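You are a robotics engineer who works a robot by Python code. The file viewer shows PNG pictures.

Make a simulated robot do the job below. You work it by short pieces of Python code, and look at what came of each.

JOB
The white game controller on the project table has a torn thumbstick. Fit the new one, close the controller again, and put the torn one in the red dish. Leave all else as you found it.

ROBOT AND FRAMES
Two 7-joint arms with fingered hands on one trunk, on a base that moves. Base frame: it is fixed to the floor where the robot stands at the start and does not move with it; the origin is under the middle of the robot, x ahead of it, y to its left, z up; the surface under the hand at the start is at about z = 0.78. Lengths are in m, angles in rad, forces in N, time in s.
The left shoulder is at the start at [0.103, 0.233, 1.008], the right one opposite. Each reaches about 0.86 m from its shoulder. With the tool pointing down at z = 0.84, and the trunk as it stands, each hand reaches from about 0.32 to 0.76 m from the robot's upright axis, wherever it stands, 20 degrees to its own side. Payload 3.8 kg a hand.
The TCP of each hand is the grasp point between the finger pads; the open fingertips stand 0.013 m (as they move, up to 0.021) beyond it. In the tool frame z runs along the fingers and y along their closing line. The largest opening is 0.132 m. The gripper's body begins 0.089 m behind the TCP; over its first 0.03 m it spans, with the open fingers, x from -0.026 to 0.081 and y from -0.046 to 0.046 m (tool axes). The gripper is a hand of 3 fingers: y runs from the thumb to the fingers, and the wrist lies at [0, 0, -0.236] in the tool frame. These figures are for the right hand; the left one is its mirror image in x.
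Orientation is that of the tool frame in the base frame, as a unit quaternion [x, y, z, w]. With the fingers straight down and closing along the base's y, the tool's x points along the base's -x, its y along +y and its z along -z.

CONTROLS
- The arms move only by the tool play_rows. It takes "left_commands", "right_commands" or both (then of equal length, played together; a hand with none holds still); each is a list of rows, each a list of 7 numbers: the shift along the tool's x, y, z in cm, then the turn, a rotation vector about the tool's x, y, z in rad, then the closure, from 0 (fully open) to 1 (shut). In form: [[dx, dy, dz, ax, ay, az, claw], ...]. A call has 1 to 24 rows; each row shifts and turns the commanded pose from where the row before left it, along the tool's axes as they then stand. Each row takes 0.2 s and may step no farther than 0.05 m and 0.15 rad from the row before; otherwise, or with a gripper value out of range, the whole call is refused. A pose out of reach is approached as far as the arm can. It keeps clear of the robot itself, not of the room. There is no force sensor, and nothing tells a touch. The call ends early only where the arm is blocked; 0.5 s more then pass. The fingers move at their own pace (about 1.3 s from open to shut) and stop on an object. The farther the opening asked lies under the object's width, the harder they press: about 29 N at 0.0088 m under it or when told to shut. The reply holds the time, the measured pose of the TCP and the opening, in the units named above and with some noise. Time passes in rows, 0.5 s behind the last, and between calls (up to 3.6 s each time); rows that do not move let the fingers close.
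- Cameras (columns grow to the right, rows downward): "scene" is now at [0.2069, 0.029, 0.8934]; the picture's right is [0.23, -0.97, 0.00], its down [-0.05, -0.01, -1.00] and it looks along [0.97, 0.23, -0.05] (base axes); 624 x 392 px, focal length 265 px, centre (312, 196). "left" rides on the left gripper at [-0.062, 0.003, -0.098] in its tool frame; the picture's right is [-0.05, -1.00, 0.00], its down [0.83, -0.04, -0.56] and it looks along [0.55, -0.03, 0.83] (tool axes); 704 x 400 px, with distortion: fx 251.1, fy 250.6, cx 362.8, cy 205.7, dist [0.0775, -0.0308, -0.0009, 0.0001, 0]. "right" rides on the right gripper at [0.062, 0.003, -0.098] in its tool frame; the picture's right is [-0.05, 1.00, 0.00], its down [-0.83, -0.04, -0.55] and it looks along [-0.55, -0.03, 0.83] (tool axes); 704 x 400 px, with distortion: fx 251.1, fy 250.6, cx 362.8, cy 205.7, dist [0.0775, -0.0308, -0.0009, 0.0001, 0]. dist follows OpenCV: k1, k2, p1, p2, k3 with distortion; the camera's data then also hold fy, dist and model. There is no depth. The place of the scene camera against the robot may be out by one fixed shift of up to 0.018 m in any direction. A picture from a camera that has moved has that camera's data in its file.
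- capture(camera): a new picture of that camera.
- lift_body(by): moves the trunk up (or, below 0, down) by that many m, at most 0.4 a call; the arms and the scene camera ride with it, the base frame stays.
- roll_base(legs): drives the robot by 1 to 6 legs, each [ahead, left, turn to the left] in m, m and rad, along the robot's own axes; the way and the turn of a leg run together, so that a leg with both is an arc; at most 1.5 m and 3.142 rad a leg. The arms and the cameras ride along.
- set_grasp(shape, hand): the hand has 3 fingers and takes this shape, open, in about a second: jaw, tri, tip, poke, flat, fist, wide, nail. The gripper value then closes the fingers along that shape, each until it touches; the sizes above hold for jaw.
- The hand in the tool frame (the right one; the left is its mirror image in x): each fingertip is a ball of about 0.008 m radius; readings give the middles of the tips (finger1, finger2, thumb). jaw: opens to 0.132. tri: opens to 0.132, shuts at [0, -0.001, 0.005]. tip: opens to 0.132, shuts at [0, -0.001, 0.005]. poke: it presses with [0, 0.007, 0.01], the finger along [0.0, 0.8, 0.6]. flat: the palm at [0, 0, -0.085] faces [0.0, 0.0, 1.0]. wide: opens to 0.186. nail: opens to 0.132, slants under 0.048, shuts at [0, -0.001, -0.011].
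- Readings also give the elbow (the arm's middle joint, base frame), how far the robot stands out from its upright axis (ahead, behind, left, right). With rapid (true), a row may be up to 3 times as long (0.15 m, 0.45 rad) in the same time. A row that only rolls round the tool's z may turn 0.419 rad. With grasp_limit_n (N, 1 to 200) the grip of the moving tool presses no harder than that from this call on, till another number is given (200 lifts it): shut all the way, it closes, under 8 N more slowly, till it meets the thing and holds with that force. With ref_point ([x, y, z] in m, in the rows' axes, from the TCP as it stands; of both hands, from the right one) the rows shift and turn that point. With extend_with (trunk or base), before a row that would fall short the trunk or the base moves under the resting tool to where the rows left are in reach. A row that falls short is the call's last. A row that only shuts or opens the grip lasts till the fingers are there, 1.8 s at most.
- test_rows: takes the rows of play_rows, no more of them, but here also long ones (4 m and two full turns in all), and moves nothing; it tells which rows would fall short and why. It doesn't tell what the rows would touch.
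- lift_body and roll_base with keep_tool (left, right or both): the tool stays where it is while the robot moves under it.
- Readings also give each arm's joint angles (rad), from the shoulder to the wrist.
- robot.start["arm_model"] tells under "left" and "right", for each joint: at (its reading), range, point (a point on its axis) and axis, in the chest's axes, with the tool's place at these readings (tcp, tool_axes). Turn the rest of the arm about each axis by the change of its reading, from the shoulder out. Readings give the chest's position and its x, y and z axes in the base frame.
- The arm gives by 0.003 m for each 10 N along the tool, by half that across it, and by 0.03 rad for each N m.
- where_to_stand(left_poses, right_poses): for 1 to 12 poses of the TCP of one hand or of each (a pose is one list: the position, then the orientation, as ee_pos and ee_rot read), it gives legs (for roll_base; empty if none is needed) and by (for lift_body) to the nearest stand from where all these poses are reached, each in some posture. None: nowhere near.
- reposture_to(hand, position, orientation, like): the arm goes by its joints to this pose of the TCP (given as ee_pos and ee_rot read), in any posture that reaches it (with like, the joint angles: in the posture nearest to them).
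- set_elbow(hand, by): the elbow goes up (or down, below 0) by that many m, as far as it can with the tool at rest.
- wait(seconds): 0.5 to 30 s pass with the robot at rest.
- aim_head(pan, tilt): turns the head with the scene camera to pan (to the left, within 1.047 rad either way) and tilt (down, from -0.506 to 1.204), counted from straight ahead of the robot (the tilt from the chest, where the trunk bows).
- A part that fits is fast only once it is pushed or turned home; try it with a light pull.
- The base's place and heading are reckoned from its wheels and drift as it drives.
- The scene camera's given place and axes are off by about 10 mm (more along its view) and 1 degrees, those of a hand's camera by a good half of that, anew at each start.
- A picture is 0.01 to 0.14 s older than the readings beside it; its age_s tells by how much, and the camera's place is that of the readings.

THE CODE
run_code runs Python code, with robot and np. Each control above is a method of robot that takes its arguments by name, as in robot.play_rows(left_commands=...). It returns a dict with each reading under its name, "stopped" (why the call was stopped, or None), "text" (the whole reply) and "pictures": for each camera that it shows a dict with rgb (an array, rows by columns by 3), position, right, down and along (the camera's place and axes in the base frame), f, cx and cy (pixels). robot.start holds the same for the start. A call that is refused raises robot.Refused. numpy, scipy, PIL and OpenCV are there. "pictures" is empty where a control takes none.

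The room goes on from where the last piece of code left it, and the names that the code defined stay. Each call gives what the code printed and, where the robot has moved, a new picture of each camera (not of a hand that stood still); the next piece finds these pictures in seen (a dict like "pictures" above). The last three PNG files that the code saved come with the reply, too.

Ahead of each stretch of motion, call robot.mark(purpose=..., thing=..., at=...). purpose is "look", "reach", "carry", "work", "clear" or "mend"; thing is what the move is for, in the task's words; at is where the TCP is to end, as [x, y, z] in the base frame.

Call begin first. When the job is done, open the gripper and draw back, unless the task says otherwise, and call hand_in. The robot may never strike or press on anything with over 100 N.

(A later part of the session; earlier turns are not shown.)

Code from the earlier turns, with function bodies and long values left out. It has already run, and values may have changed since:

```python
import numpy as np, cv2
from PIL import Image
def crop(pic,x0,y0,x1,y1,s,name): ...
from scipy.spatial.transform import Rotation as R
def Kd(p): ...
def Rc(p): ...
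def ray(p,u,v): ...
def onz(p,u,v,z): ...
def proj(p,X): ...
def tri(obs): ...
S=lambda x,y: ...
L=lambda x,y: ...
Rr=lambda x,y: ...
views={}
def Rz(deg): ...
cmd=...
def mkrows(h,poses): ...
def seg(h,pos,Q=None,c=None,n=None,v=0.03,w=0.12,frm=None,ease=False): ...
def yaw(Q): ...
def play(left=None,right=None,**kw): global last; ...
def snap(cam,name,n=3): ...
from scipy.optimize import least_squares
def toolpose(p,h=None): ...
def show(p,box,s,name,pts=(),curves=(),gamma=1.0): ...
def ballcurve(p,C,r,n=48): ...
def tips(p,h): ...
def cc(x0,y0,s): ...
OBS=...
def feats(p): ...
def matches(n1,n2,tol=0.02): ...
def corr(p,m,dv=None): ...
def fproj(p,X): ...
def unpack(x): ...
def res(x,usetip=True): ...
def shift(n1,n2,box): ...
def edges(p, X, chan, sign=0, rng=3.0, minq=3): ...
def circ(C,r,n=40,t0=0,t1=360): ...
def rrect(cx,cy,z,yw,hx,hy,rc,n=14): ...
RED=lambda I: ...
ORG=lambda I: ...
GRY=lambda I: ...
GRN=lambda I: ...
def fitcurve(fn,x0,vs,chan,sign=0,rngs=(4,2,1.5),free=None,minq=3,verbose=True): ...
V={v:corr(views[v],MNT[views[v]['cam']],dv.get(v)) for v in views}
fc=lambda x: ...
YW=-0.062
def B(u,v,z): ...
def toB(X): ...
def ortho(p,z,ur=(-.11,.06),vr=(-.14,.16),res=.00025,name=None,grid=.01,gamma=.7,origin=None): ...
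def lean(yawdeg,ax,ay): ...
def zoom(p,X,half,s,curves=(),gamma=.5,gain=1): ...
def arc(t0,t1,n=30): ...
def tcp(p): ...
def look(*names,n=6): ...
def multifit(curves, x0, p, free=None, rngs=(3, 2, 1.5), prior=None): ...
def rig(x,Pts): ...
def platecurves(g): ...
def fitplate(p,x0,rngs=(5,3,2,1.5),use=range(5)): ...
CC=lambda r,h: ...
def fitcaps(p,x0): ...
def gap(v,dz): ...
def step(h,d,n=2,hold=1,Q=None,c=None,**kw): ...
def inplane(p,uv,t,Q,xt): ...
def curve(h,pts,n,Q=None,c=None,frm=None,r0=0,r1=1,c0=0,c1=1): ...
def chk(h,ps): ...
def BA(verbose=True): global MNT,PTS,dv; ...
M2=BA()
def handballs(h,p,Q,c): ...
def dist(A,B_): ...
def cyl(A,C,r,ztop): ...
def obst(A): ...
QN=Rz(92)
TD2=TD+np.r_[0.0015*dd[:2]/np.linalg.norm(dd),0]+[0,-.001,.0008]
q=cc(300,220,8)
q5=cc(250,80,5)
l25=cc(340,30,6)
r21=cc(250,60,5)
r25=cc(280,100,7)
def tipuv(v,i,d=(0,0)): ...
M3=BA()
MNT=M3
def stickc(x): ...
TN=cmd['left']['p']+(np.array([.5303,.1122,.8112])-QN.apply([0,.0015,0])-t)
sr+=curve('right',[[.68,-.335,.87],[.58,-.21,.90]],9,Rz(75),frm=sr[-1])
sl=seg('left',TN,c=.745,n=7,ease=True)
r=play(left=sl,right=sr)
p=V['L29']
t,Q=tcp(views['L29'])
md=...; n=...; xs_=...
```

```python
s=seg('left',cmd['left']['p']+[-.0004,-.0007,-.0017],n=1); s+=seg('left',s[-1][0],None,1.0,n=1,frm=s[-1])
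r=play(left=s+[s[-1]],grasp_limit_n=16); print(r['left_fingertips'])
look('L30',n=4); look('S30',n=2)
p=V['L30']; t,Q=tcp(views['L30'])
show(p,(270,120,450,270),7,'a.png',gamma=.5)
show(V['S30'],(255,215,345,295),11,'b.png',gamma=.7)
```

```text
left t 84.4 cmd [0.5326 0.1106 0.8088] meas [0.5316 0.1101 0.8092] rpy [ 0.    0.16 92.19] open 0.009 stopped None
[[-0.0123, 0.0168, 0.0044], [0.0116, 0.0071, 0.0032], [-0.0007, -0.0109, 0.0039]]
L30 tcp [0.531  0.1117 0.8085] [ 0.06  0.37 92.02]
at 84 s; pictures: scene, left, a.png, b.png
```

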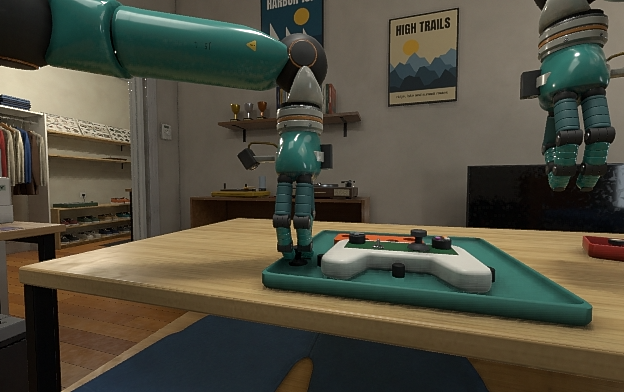

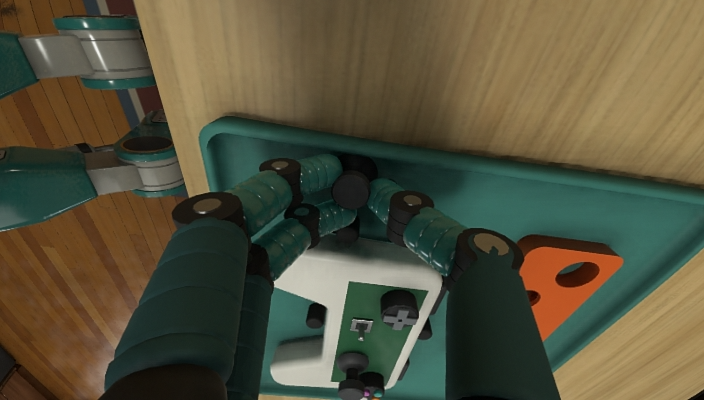

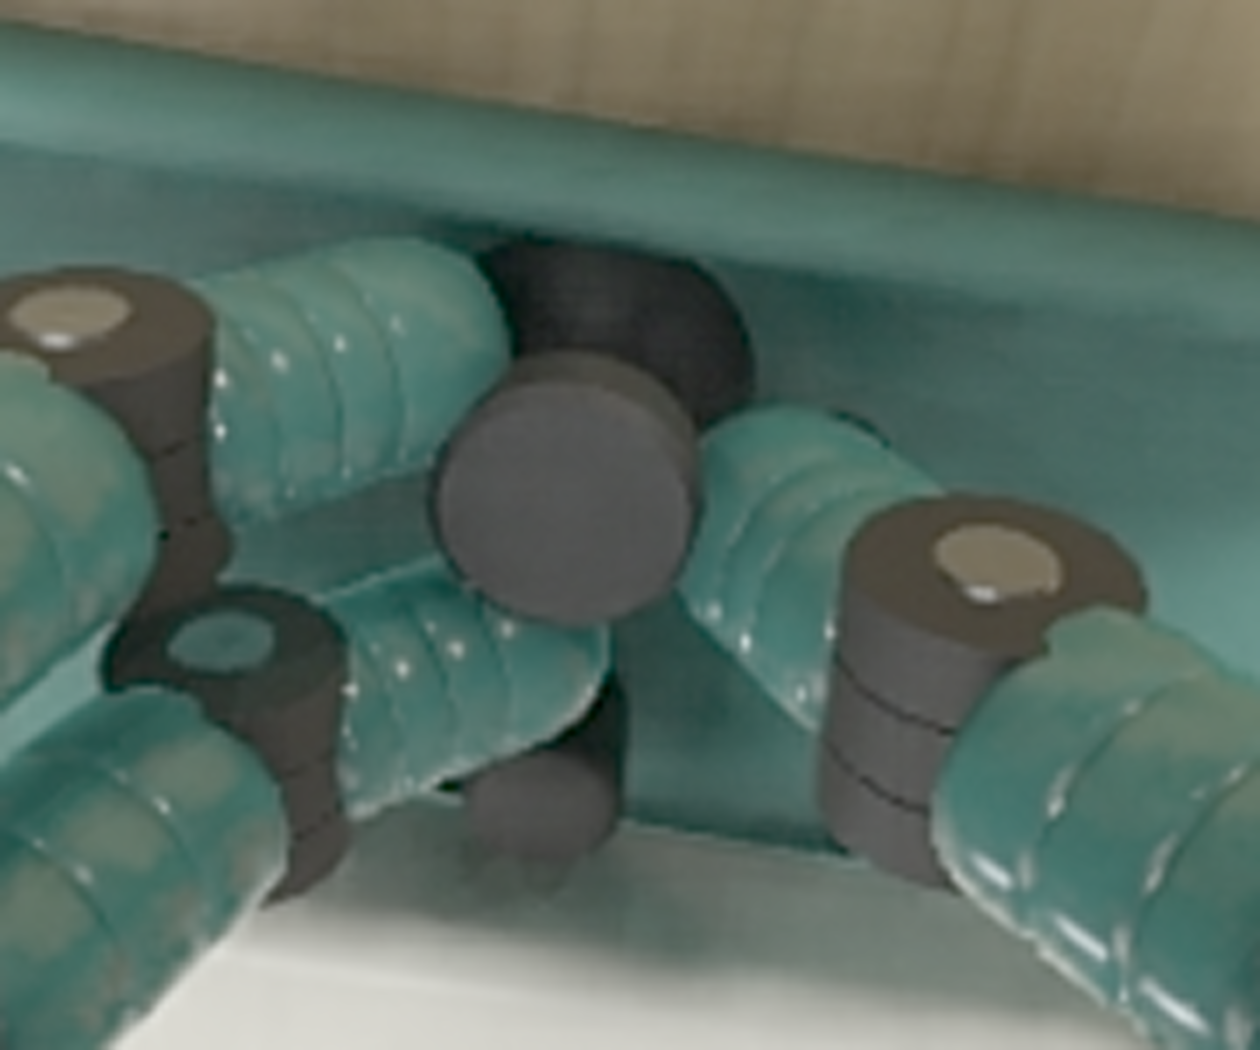

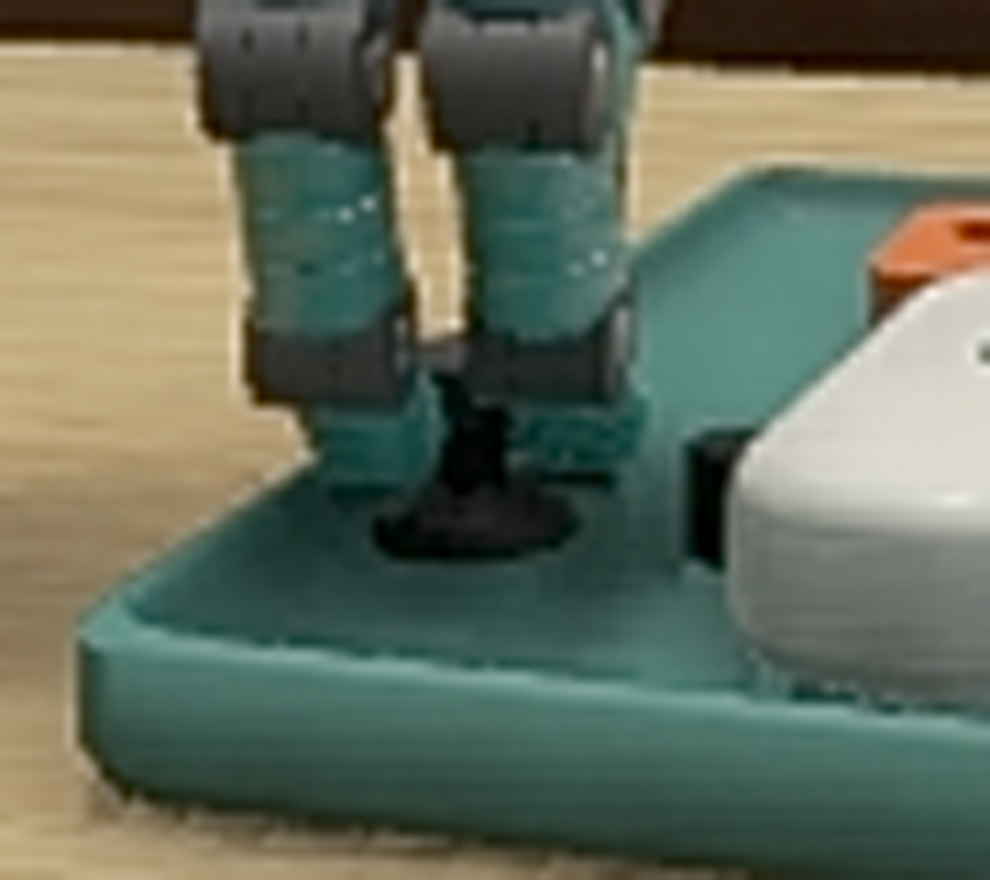

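```python
robot.mark(purpose='mend',thing="the new thumbstick",at=[float(x) for x in TN])
s=seg('left',cmd['left']['p'],None,.78,n=1)
r=play(left=s+s); print(r['left_fingertips'])
look('L31',n=6); look('S31',n=3)
p=V['L31']; t,Q=tcp(views['L31'])
xs_,md,n=multifit([(lambda x,i=i:stickc(x)[i],GRN,0) for i in range(2)],[.529,.113,.809,0,0,0],p,free=[0,1,2],rngs=(5,3,2,1.5)); print(xs_,md,n,'in hand',Q.inv().apply(xs_[:3]-t))
show(p,(270,120,450,270),7,'a.png',gamma=.5,curves=[ballcurve(p,t+Q.apply(c),.008) for c in r['left_fingertips']]+[fproj(p,c) for c in stickc(xs_)])
show(V['S31'],(255,215,345,295),11,'b.png',gamma=.7)
```

```text
left t 85.7 cmd [0.5326 0.1106 0.8088] meas [0.5316 0.1101 0.8091] rpy [ 0.09  0.24 92.19] open 0.0291 stopped None
[[-0.0116, 0.0236, 0.0053], [0.0119, 0.0227, 0.0048], [-0.0003, -0.0234, 0.0042]]
L31 tcp [0.531  0.1117 0.8084] [ 0.07  0.37 92.02]
[0.5264 0.1136 0.8073 0.     0.     0.    ] 0.3717988050839265 59 in hand [-0.002   0.0045  0.0011]
at 86 s; pictures: scene, left, a.png, b.png
```

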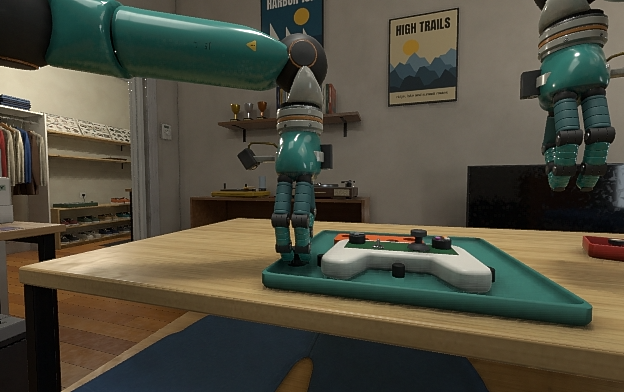

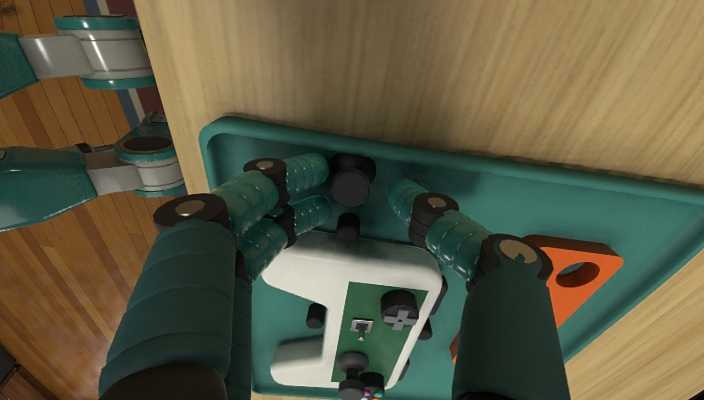

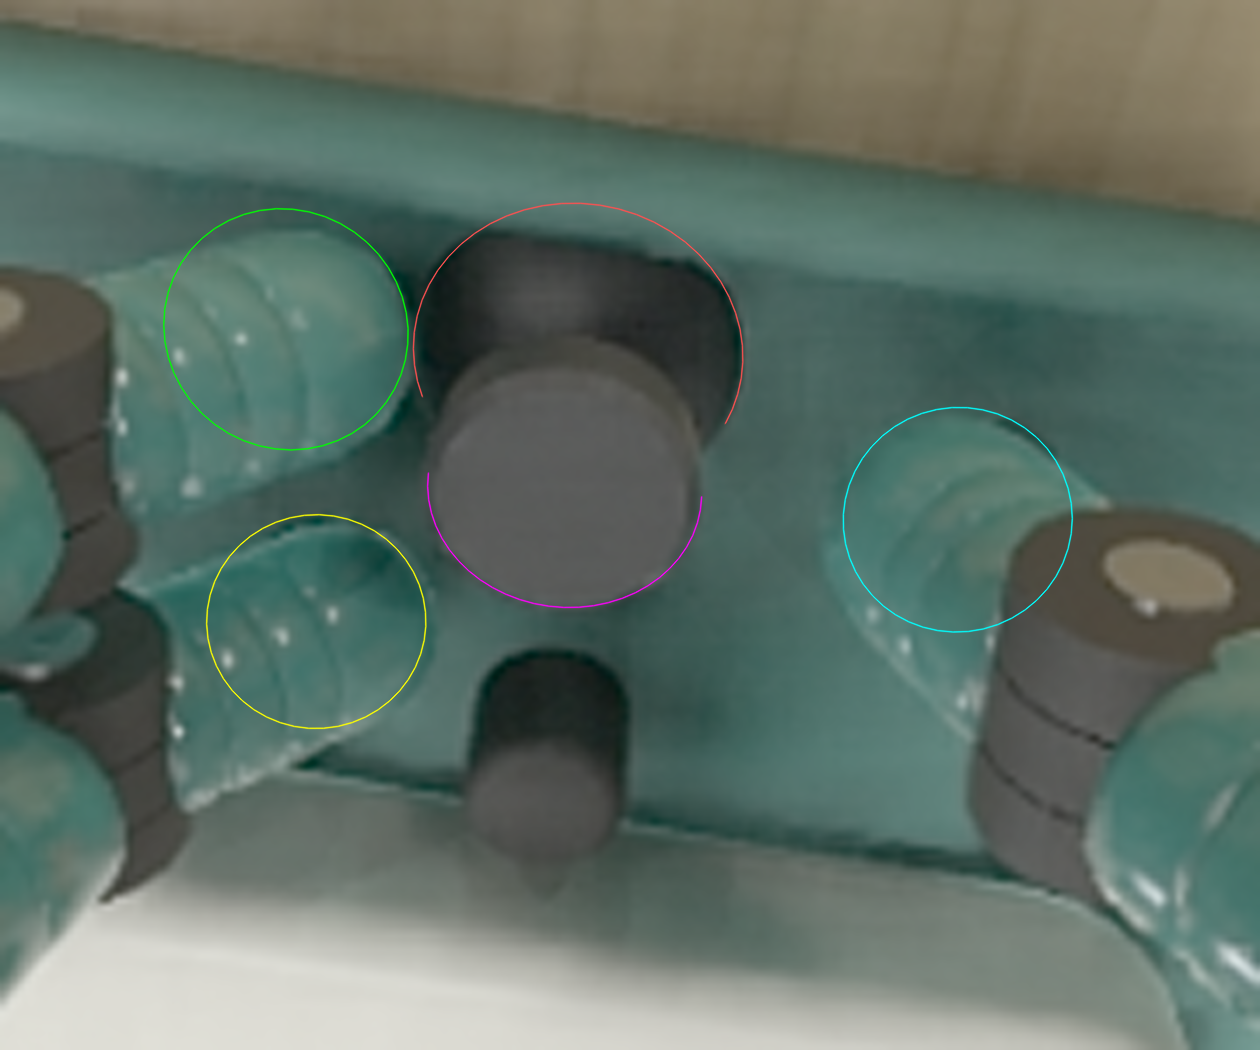

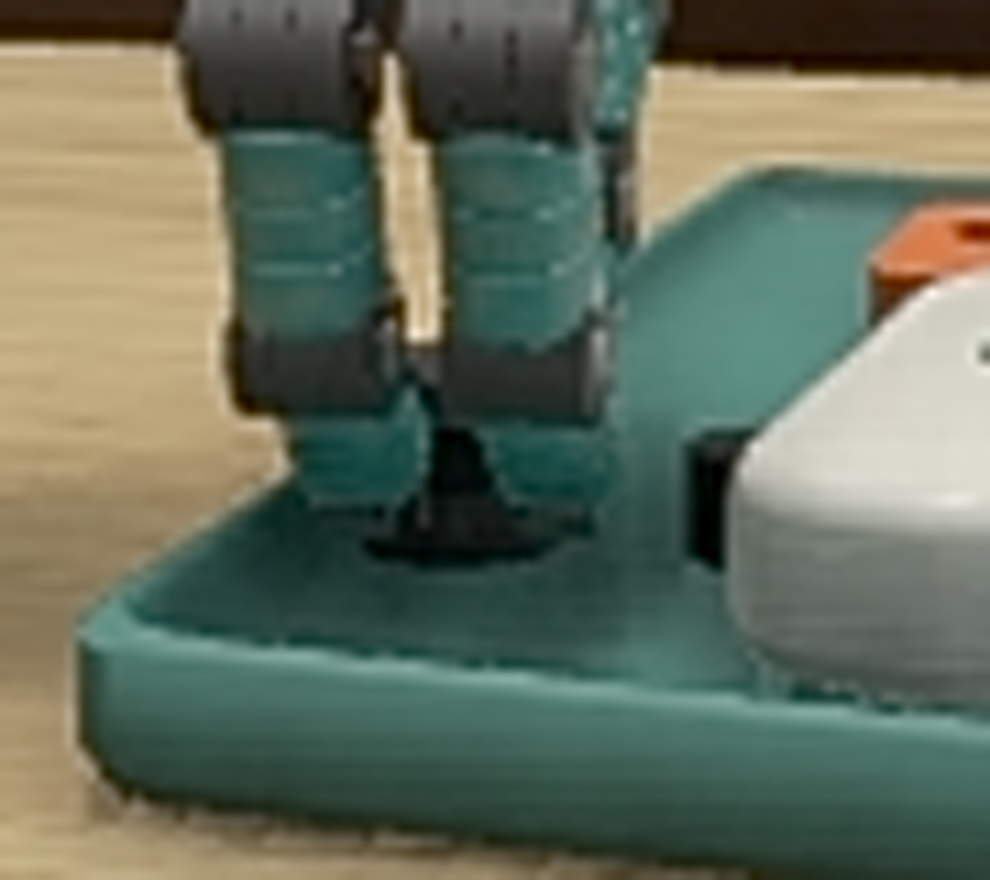

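```python
def capfit(v,z=.8085,xy=(.5264,.114)):
    p=V[v]; t,Q=tcp(views[v])
    x=fitcurve(arc(175,365),[*xy,z-.0008,.0095],[p],GRN,free=[0,1,3],rngs=(4,3,2,1.5),minq=2,verbose=False)
    print(v,'cap',x,'in hand mm',Q.inv().apply(x[:3]+[0,0,.0008]-t)*1e3); return x
capfit('L26',xy=(.530,.113));capfit('L29',xy=(.530,.113));capfit('L31')
r=step('left',[-3.2,2.2,2.3],n=2,hold=2)
look('L32',n=6); look('S32',n=4); x=capfit('L32')
p=V['L32']; t,Q=tcp(views['L32'])
show(p,(270,120,450,270),7,'a.png',gamma=.5,curves=[ballcurve(p,t+Q.apply(c),.008) for c in r['left_fingertips']]+[fproj(p,fc(x))])
p=V['S32'];show(p,(265,225,335,280),14,'b.png',gamma=.55,curves=[ballcurve(p,t+Q.apply(c),.008) for c in r['left_fingertips'][:2]]+[fproj(p,circ([t[0]-.0015,t[1],.7875],.013))])
```

```text
L26 cap [0.5303 0.111  0.8077 0.0096] in hand mm [ 2.4015 -1.4345 30.9977]
L29 cap [0.5303 0.111  0.8077 0.0097] in hand mm [1.8346 2.1657 3.2507]
L31 cap [0.5266 0.114  0.8077 0.0092] in hand mm [-2.4774  4.2524 -0.1151]
left t 86.6 cmd [0.5294 0.1128 0.8111] meas [0.5289 0.1126 0.8114] rpy [ 0.    0.16 92.19] open 0.029 stopped None
L32 tcp [0.5275 0.1144 0.8104] [ 0.05  0.19 91.94]
L32 cap [0.5255 0.1142 0.8077 0.0096] in hand mm [0.1843 2.0701 1.9011]
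at 87 s; pictures: scene, left, a.png, b.png
```

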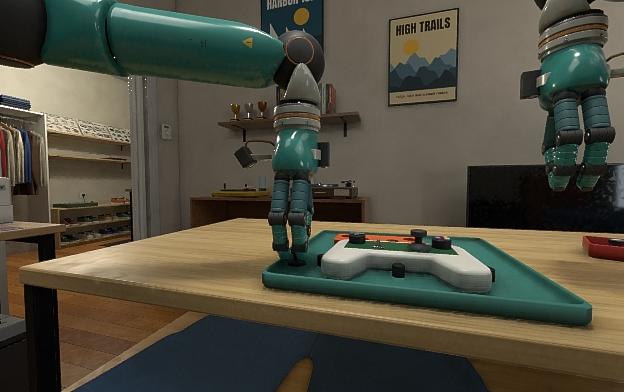

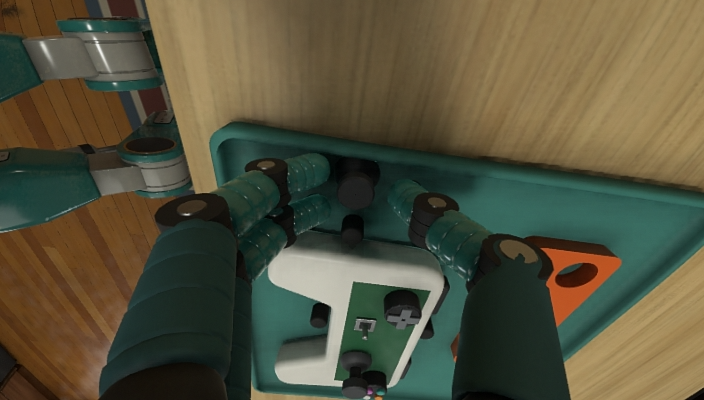

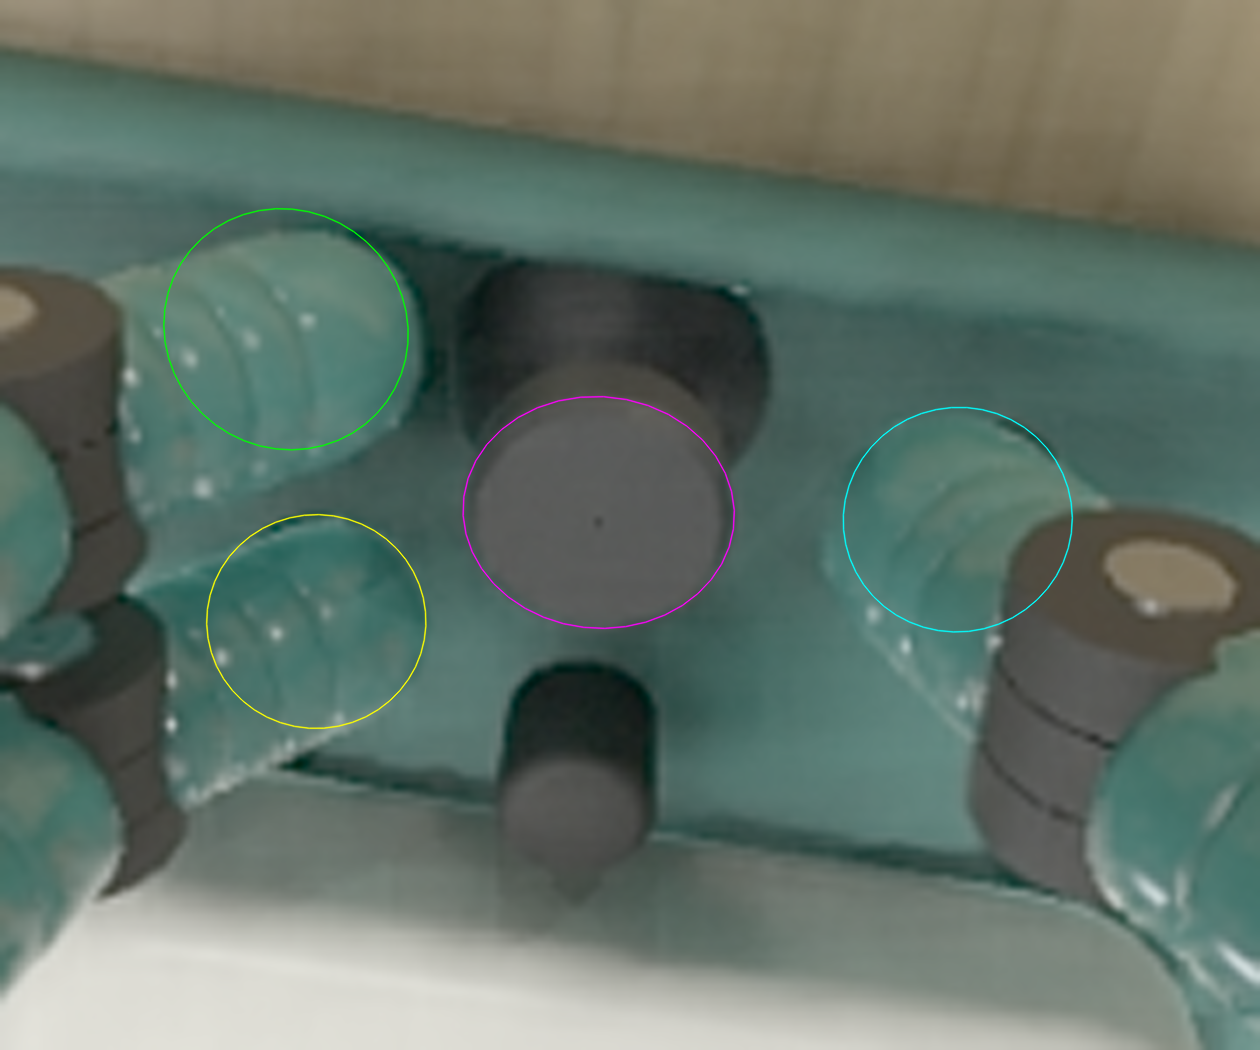

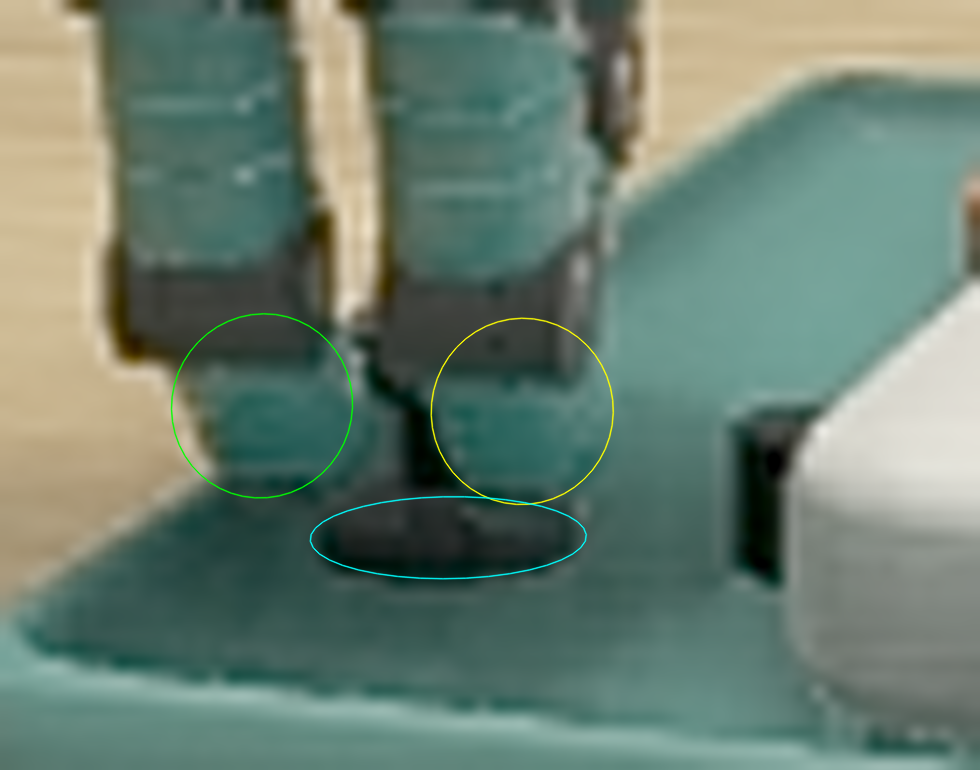

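```python
robot.mark(purpose='reach',thing="the new thumbstick",at=[.5275,.1144,.8104])
s=seg('left',cmd['left']['p'],None,1.0,n=1)
r=play(left=s+s,grasp_limit_n=7); print(r['left_fingertips'])
look('L33',n=4); look('S33',n=2)
p=V['L33']; t,Q=tcp(views['L33'])
show(p,(270,120,450,270),7,'a.png',gamma=.5)
show(V['S33'],(265,225,335,280),14,'b.png',gamma=.55)
```

```text
left t 88.1 cmd [0.5294 0.1128 0.8111] meas [0.5288 0.1122 0.8112] rpy [ 0.    0.16 92.19] open 0.0122 stopped None
[[-0.0122, 0.013, 0.005], [0.0128, 0.0118, 0.0052], [-0.0003, -0.0149, 0.0027]]
L33 tcp [0.5274 0.1141 0.8102] [ 0.06  0.2  91.95]
at 88 s; pictures: scene, left, a.png, b.png
```

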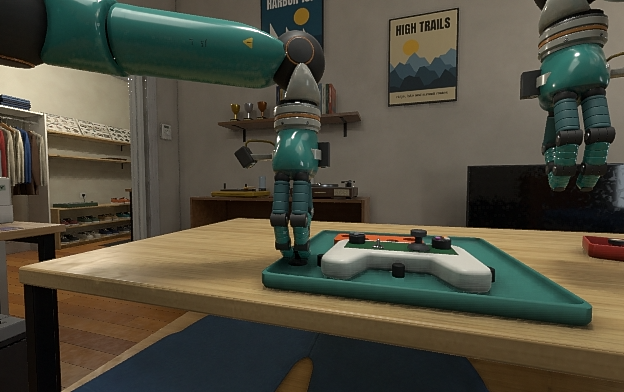

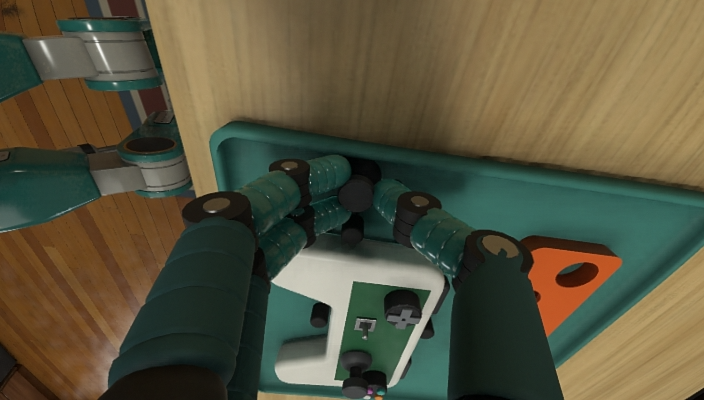

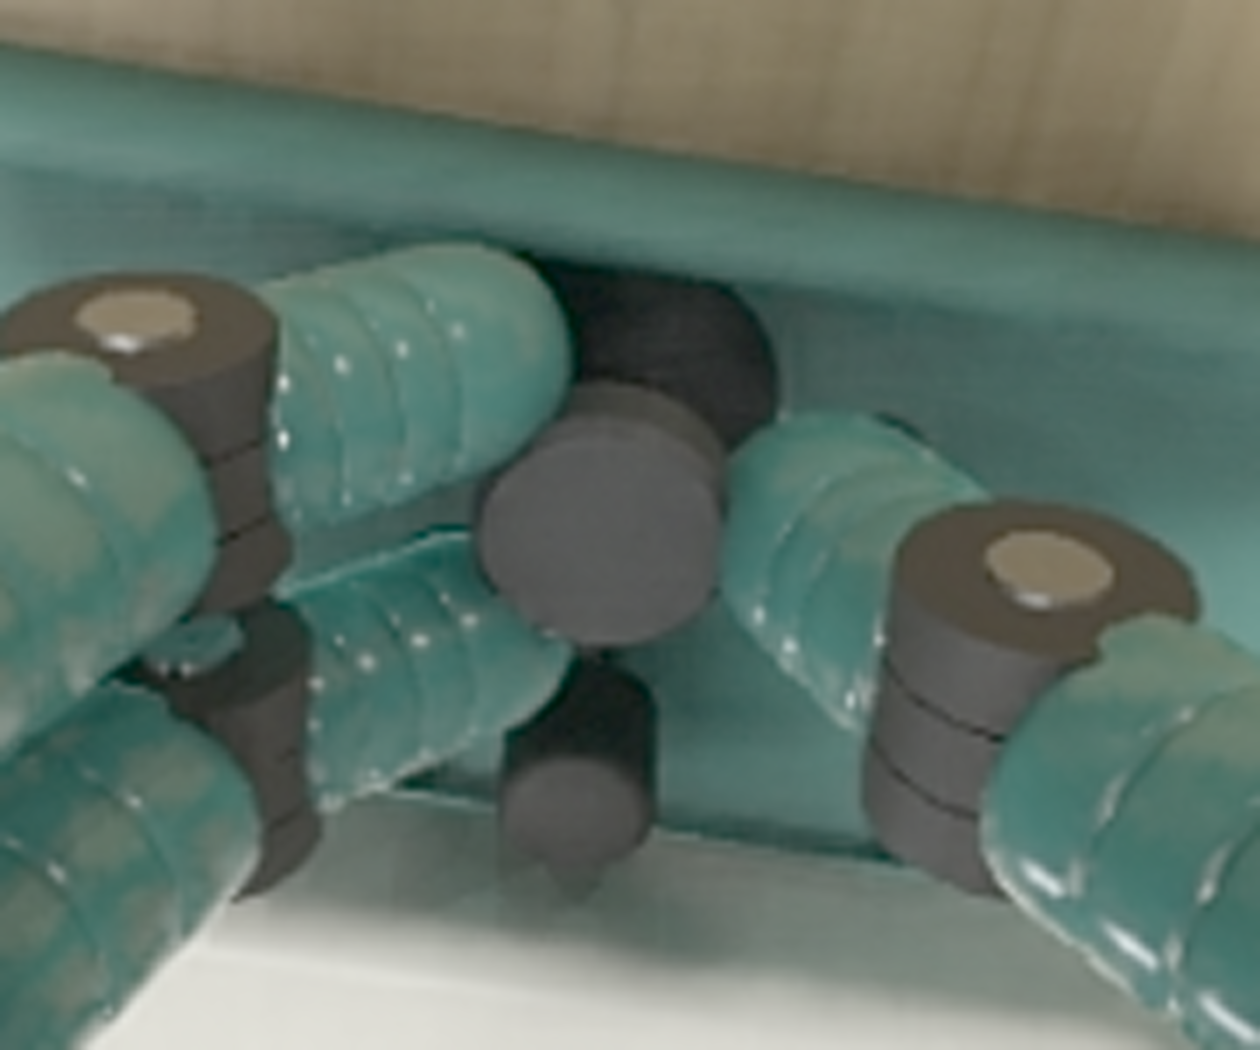

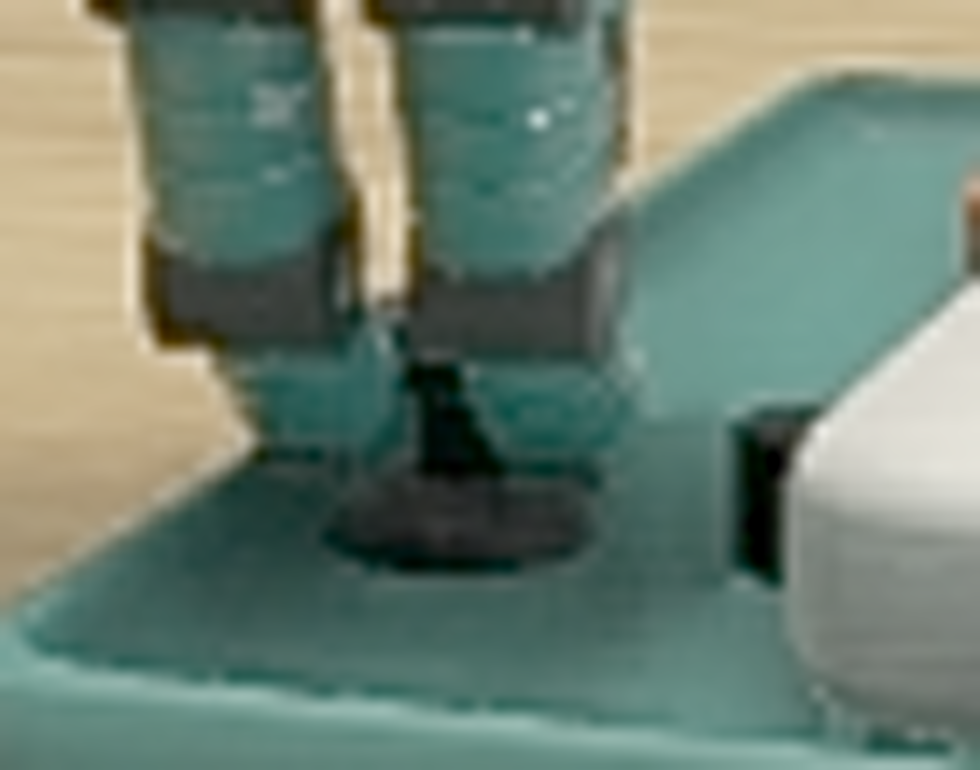

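```python
POST=B(-.0096,.0254,.8215)
TP=POST-QN.apply([0,.002,0])+[0.0012,-.0012,.0315]; print(TP)
robot.mark(purpose='carry',thing="the new thumbstick, onto its post",at=[float(TP[0]),float(TP[1]),.838])
p0=cmd['left']['p']
s=seg('left',p0+[0,-.001,.014],n=3)
s+=curve('left',[p0+[.002,-.008,.042],[.538,.06,.866],TP+[0,.008,.008],TP],11,frm=s[-1]); chk('left',s)
r=play(left=s+[s[-1]]*2,grasp_limit_n=12); print(r['left_fingertips'])
look('L34',n=6); look('S34','R34',n=4)
show(V['L34'],(250,60,480,300),5,'a.png',gamma=.55)
show(V['S34'],(335,190,445,270),12,'b.png',gamma=.6)
show(V['R34'],(400,260,480,350),10,'c.png',gamma=.6)
```

```text
[0.5444 0.0094 0.853 ]
left 14 max step cm 1.8 rad 0.0
left t 91.5 cmd [0.5444 0.0094 0.853 ] meas [0.5443 0.0094 0.8528] rpy [ 0.09  0.24 92.19] open 0.0104 stopped None
[[-0.0124, 0.0119, 0.0052], [0.0128, 0.0118, 0.0052], [-0.0007, -0.0134, 0.0026]]
L34 tcp [0.543  0.0097 0.8518] [ 0.02  0.3  92.09]
R34 tcp [ 0.58   -0.2113  0.8986] [ 0.14  0.1  74.88]
at 92 s; pictures: scene, left, a.png, b.png, c.png
```

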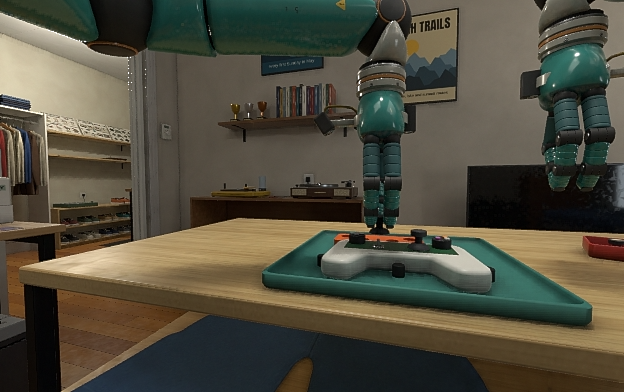

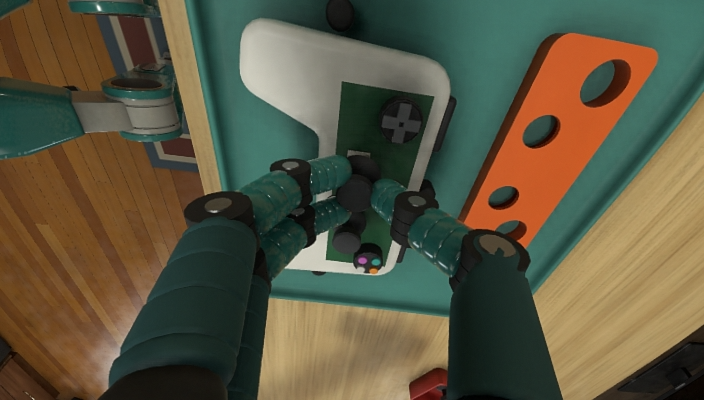

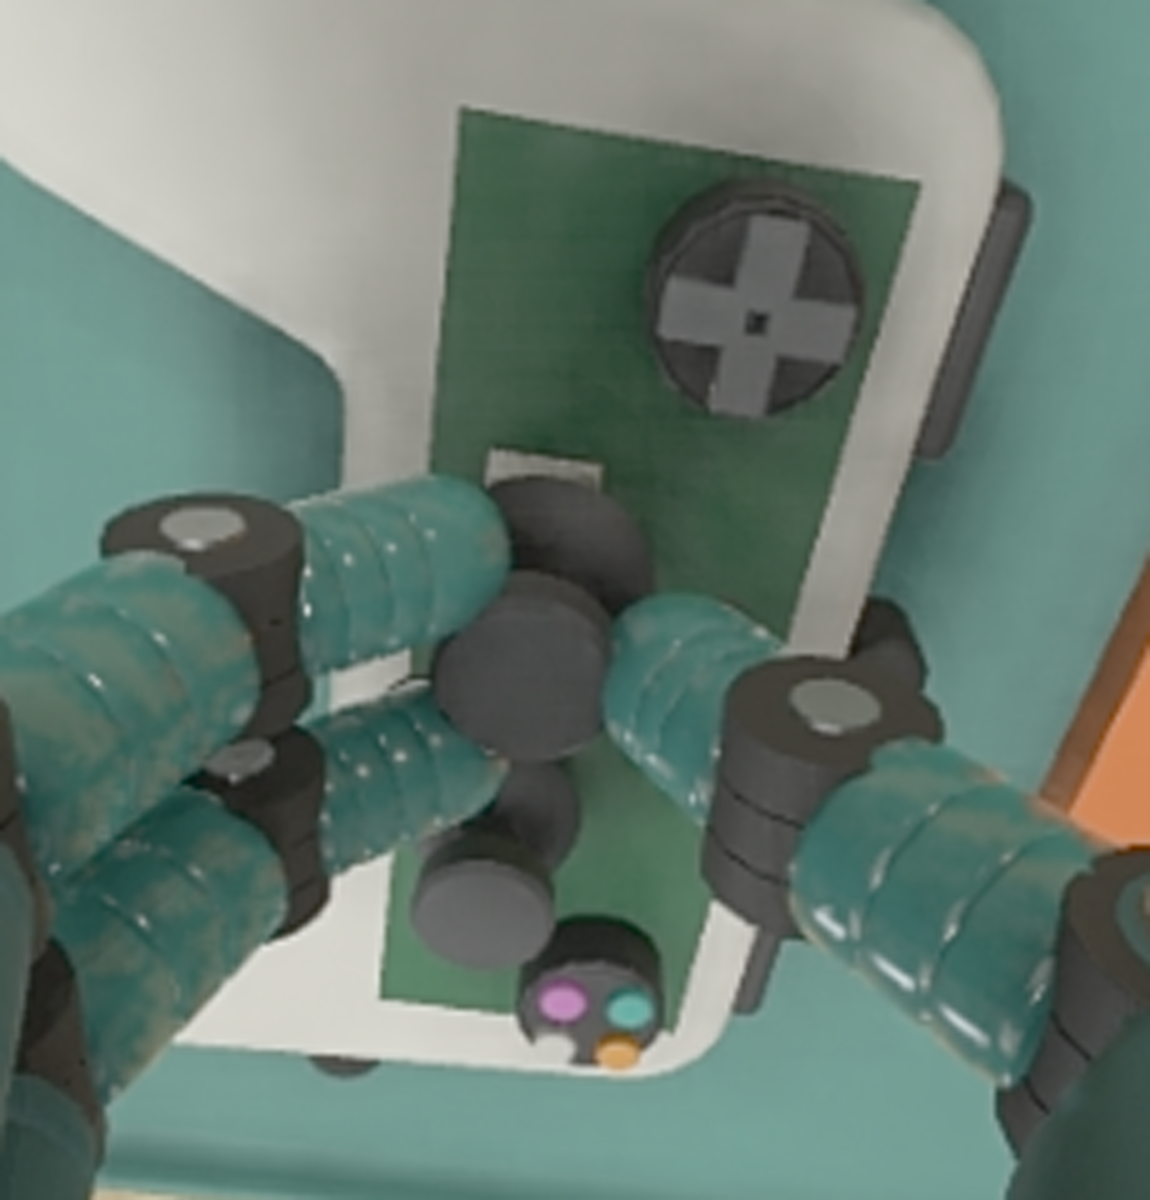

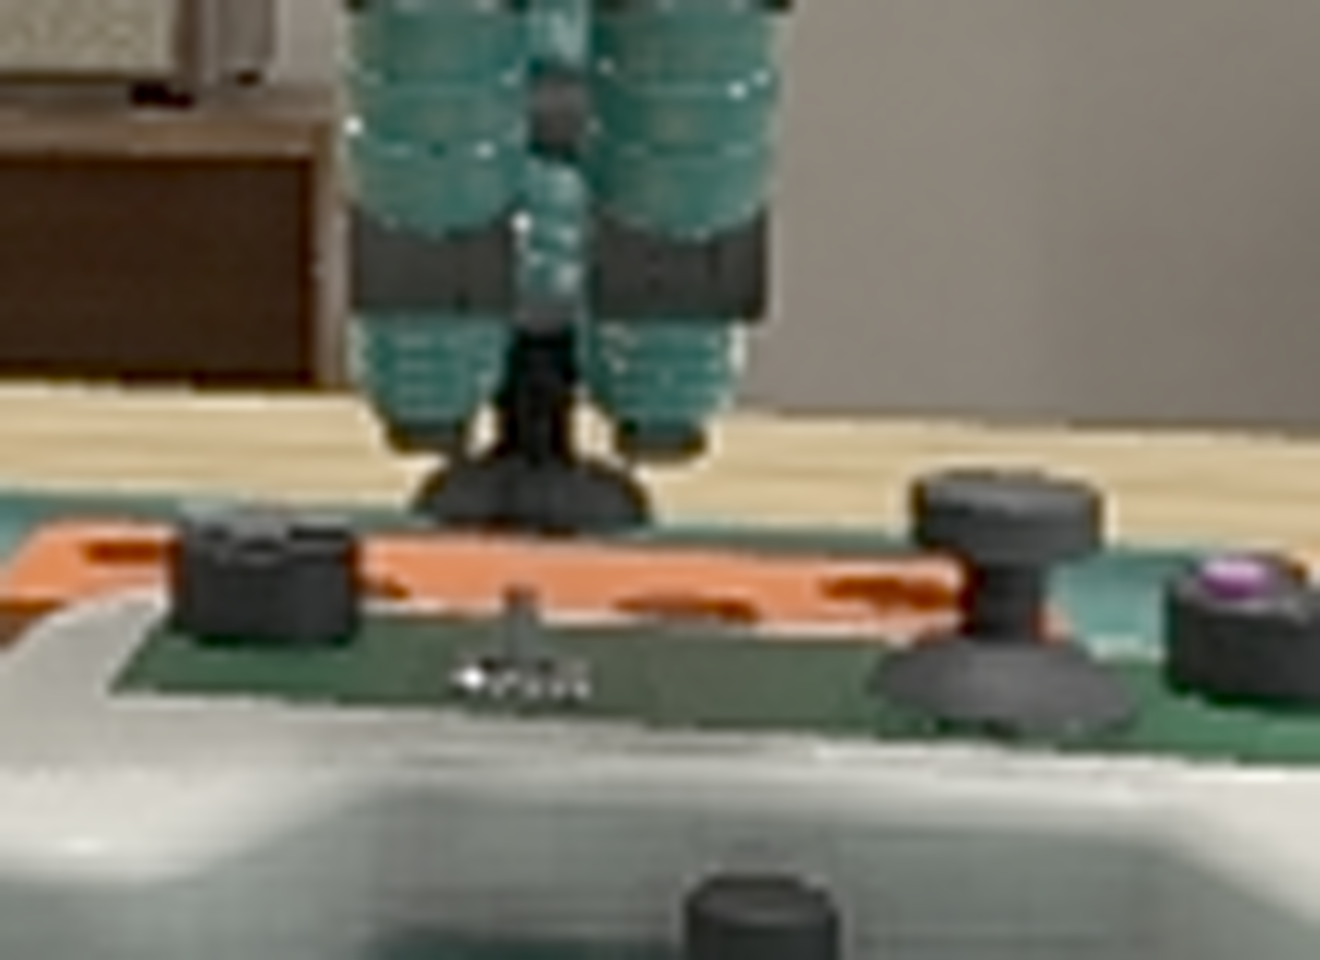

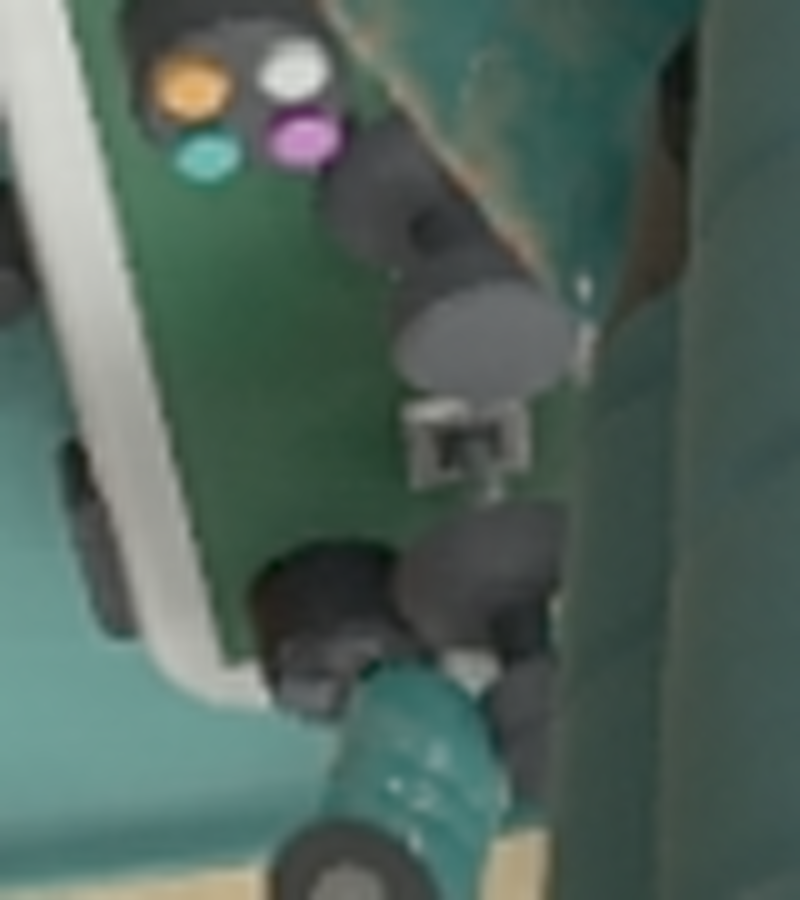

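```python
def line(a,b,n=20,m=.06): return np.array(a)+np.outer(np.linspace(m,1-m,n),np.array(b)-np.array(a))
def rect(hx,hy,z,c=(0,0),n=24,m=.06): 
    P_=[np.array([c[0]+sx*hx,c[1]+sy*hy,z]) for sx,sy in((1,1),(-1,1),(-1,-1),(1,-1))]
    return [line(P_[i],P_[(i+1)%4],n,m) for i in range(4)]   # left, near, right, far
def cross(c,a,w,z):
    out=[]
    for k_ in range(4):
        Rk=R.from_euler('z',90*k_,degrees=True)
        for s_ in ([[w,w],[a,w]],[[a,w],[a,-w]],[[a,-w],[w,-w]]): out.append(Rk.apply(line([*s_[0],0],[*s_[1],0],4,.25))+[c[0],c[1],z])
    return out
BODY0=np.array([*B(.001,.0015,0)[:2],.8121,0,0,YW])
PCBc=lambda I:I[...,0]+I[...,2]
def bodycurves(g): return [(c,PCBc) for c in rect(g[0],g[1],0)]+[(c,GRY) for c in cross((g[2],g[3]),g[4],g[5],g[6])]
GB=np.array([.0245,.066,.0082,.0533,.0098,.003,.0134])
# joint fit of shape over several views
vs=['L25','L26','L29','L32','L34','R21','R25']; xs={v:BODY0.copy() for v in vs}
def fitbody(v,x0,rngs=(5,3,2,1.5),pw=1):
    cs=bodycurves(GB); return multifit([(lambda x,c=c:rig(x,c),ch,0) for c,ch in (cs if rngs[0]<3 else cs[:4])],x0,V[v],rngs=rngs,prior=lambda z:pw*z[3:5]/.004*.25)
for v in vs: xs[v],m_,n_=fitbody(v,xs[v],(6,4,3,2))
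for it in range(3):
    cs=bodycurves(GB)
    E={v:[(i,edges(V[v],rig(xs[v],c),ch,0,2.5 if it==0 else 1.5,2.5)) for i,(c,ch) in enumerate(cs)] for v in vs}
    E={v:[(i,np.array([e[0] for e in es]),np.array([e[1] for e in es]),np.array([e[2] for e in es])) for i,es in E[v] if es] for v in vs}
    def f(y):
        g_=np.r_[y[0],.066,y[1:6]]; cs=bodycurves(g_); o=[]
        for j,v in enumerate(vs):
            x=y[6+6*j:12+6*j]; X=np.vstack([cs[i][0][ix] for i,ix,_,_ in E[v]]); uv=np.vstack([e[2] for e in E[v]]); nn=np.vstack([e[3] for e in E[v]])
            o+=[np.sum((fproj(V[v],rig(x,X))-uv)*nn,1),x[3:5]/.004*.25]
        return np.concatenate(o)
    s_=least_squares(f,np.r_[GB[0],GB[2:],np.concatenate([xs[v] for v in vs])],loss='cauchy',f_scale=.25,x_scale=.001,max_nfev=30)
    GB=np.r_[s_.x[0],.066,s_.x[1:6]]; xs={v:s_.x[6+6*j:12+6*j] for j,v in enumerate(vs)}
print(GB,np.median(np.abs(s_.fun)))
for v in vs: print(v,xs[v])
def inbody(v,x):
    p=dict(V[v]); Qb=R.from_rotvec([x[3],x[4],0])*R.from_rotvec([0,0,x[5]]); M=Qb.inv().as_matrix()@Rc(p)
    p['position']=Qb.inv().apply(p['position']-x[:3]); p['right'],p['down'],p['along']=M.T; return p
VB={v:inbody(v,xs[v]) for v in vs}
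sq=lambda x:rect(x[3],x[3],x[2],x[:2],6,.2)
xq,m_,n_=multifit([(lambda x,i=i:sq(x)[i],PCBc,0) for i in range(4)],[-.0106,.024,.0012,.007],[VB[v] for v in('L25','L26','L29','L32')],rngs=(2,1.5,1)); print('base',xq,m_,n_)
pb=np.array([xq[0],xq[1],.0094])
ims=[zoom(VB[v],pb-[0,0,.004],22,8,sq(xq)+[circ(pb,.002)],gamma=.7) for v in('L25','L26','L32','L34')]
Image.fromarray(np.hstack(ims)).save('a.png')
show(VB['L34'],(300,70,450,290),5,'b.png',curves=[fproj(VB['L34'],c) for c,_ in bodycurves(GB)],gamma=.6)
```

```text
[0.0245 0.066  0.0084 0.053  0.0097 0.0029 0.0132] 0.10448976529701832
L25 [ 0.5507 -0.0126  0.8121 -0.0052  0.0023 -0.0571]
L26 [ 0.5511 -0.0137  0.8131  0.0014 -0.0028 -0.0551]
L29 [ 0.5511 -0.0135  0.8136  0.0014 -0.0071 -0.0561]
L32 [ 0.5494 -0.0138  0.8119 -0.0015 -0.0055 -0.0579]
L34 [ 0.5502 -0.0146  0.8108 -0.0024 -0.0029 -0.0547]
R21 [ 0.5488 -0.014   0.8116  0.0021  0.0018 -0.0583]
R25 [ 0.5518 -0.0151  0.8128  0.0001 -0.0221 -0.0568]
base [-0.0106  0.0238  0.0015  0.0068] 0.1542027980090056 92
at 92 s; pictures: a.png, b.png
```

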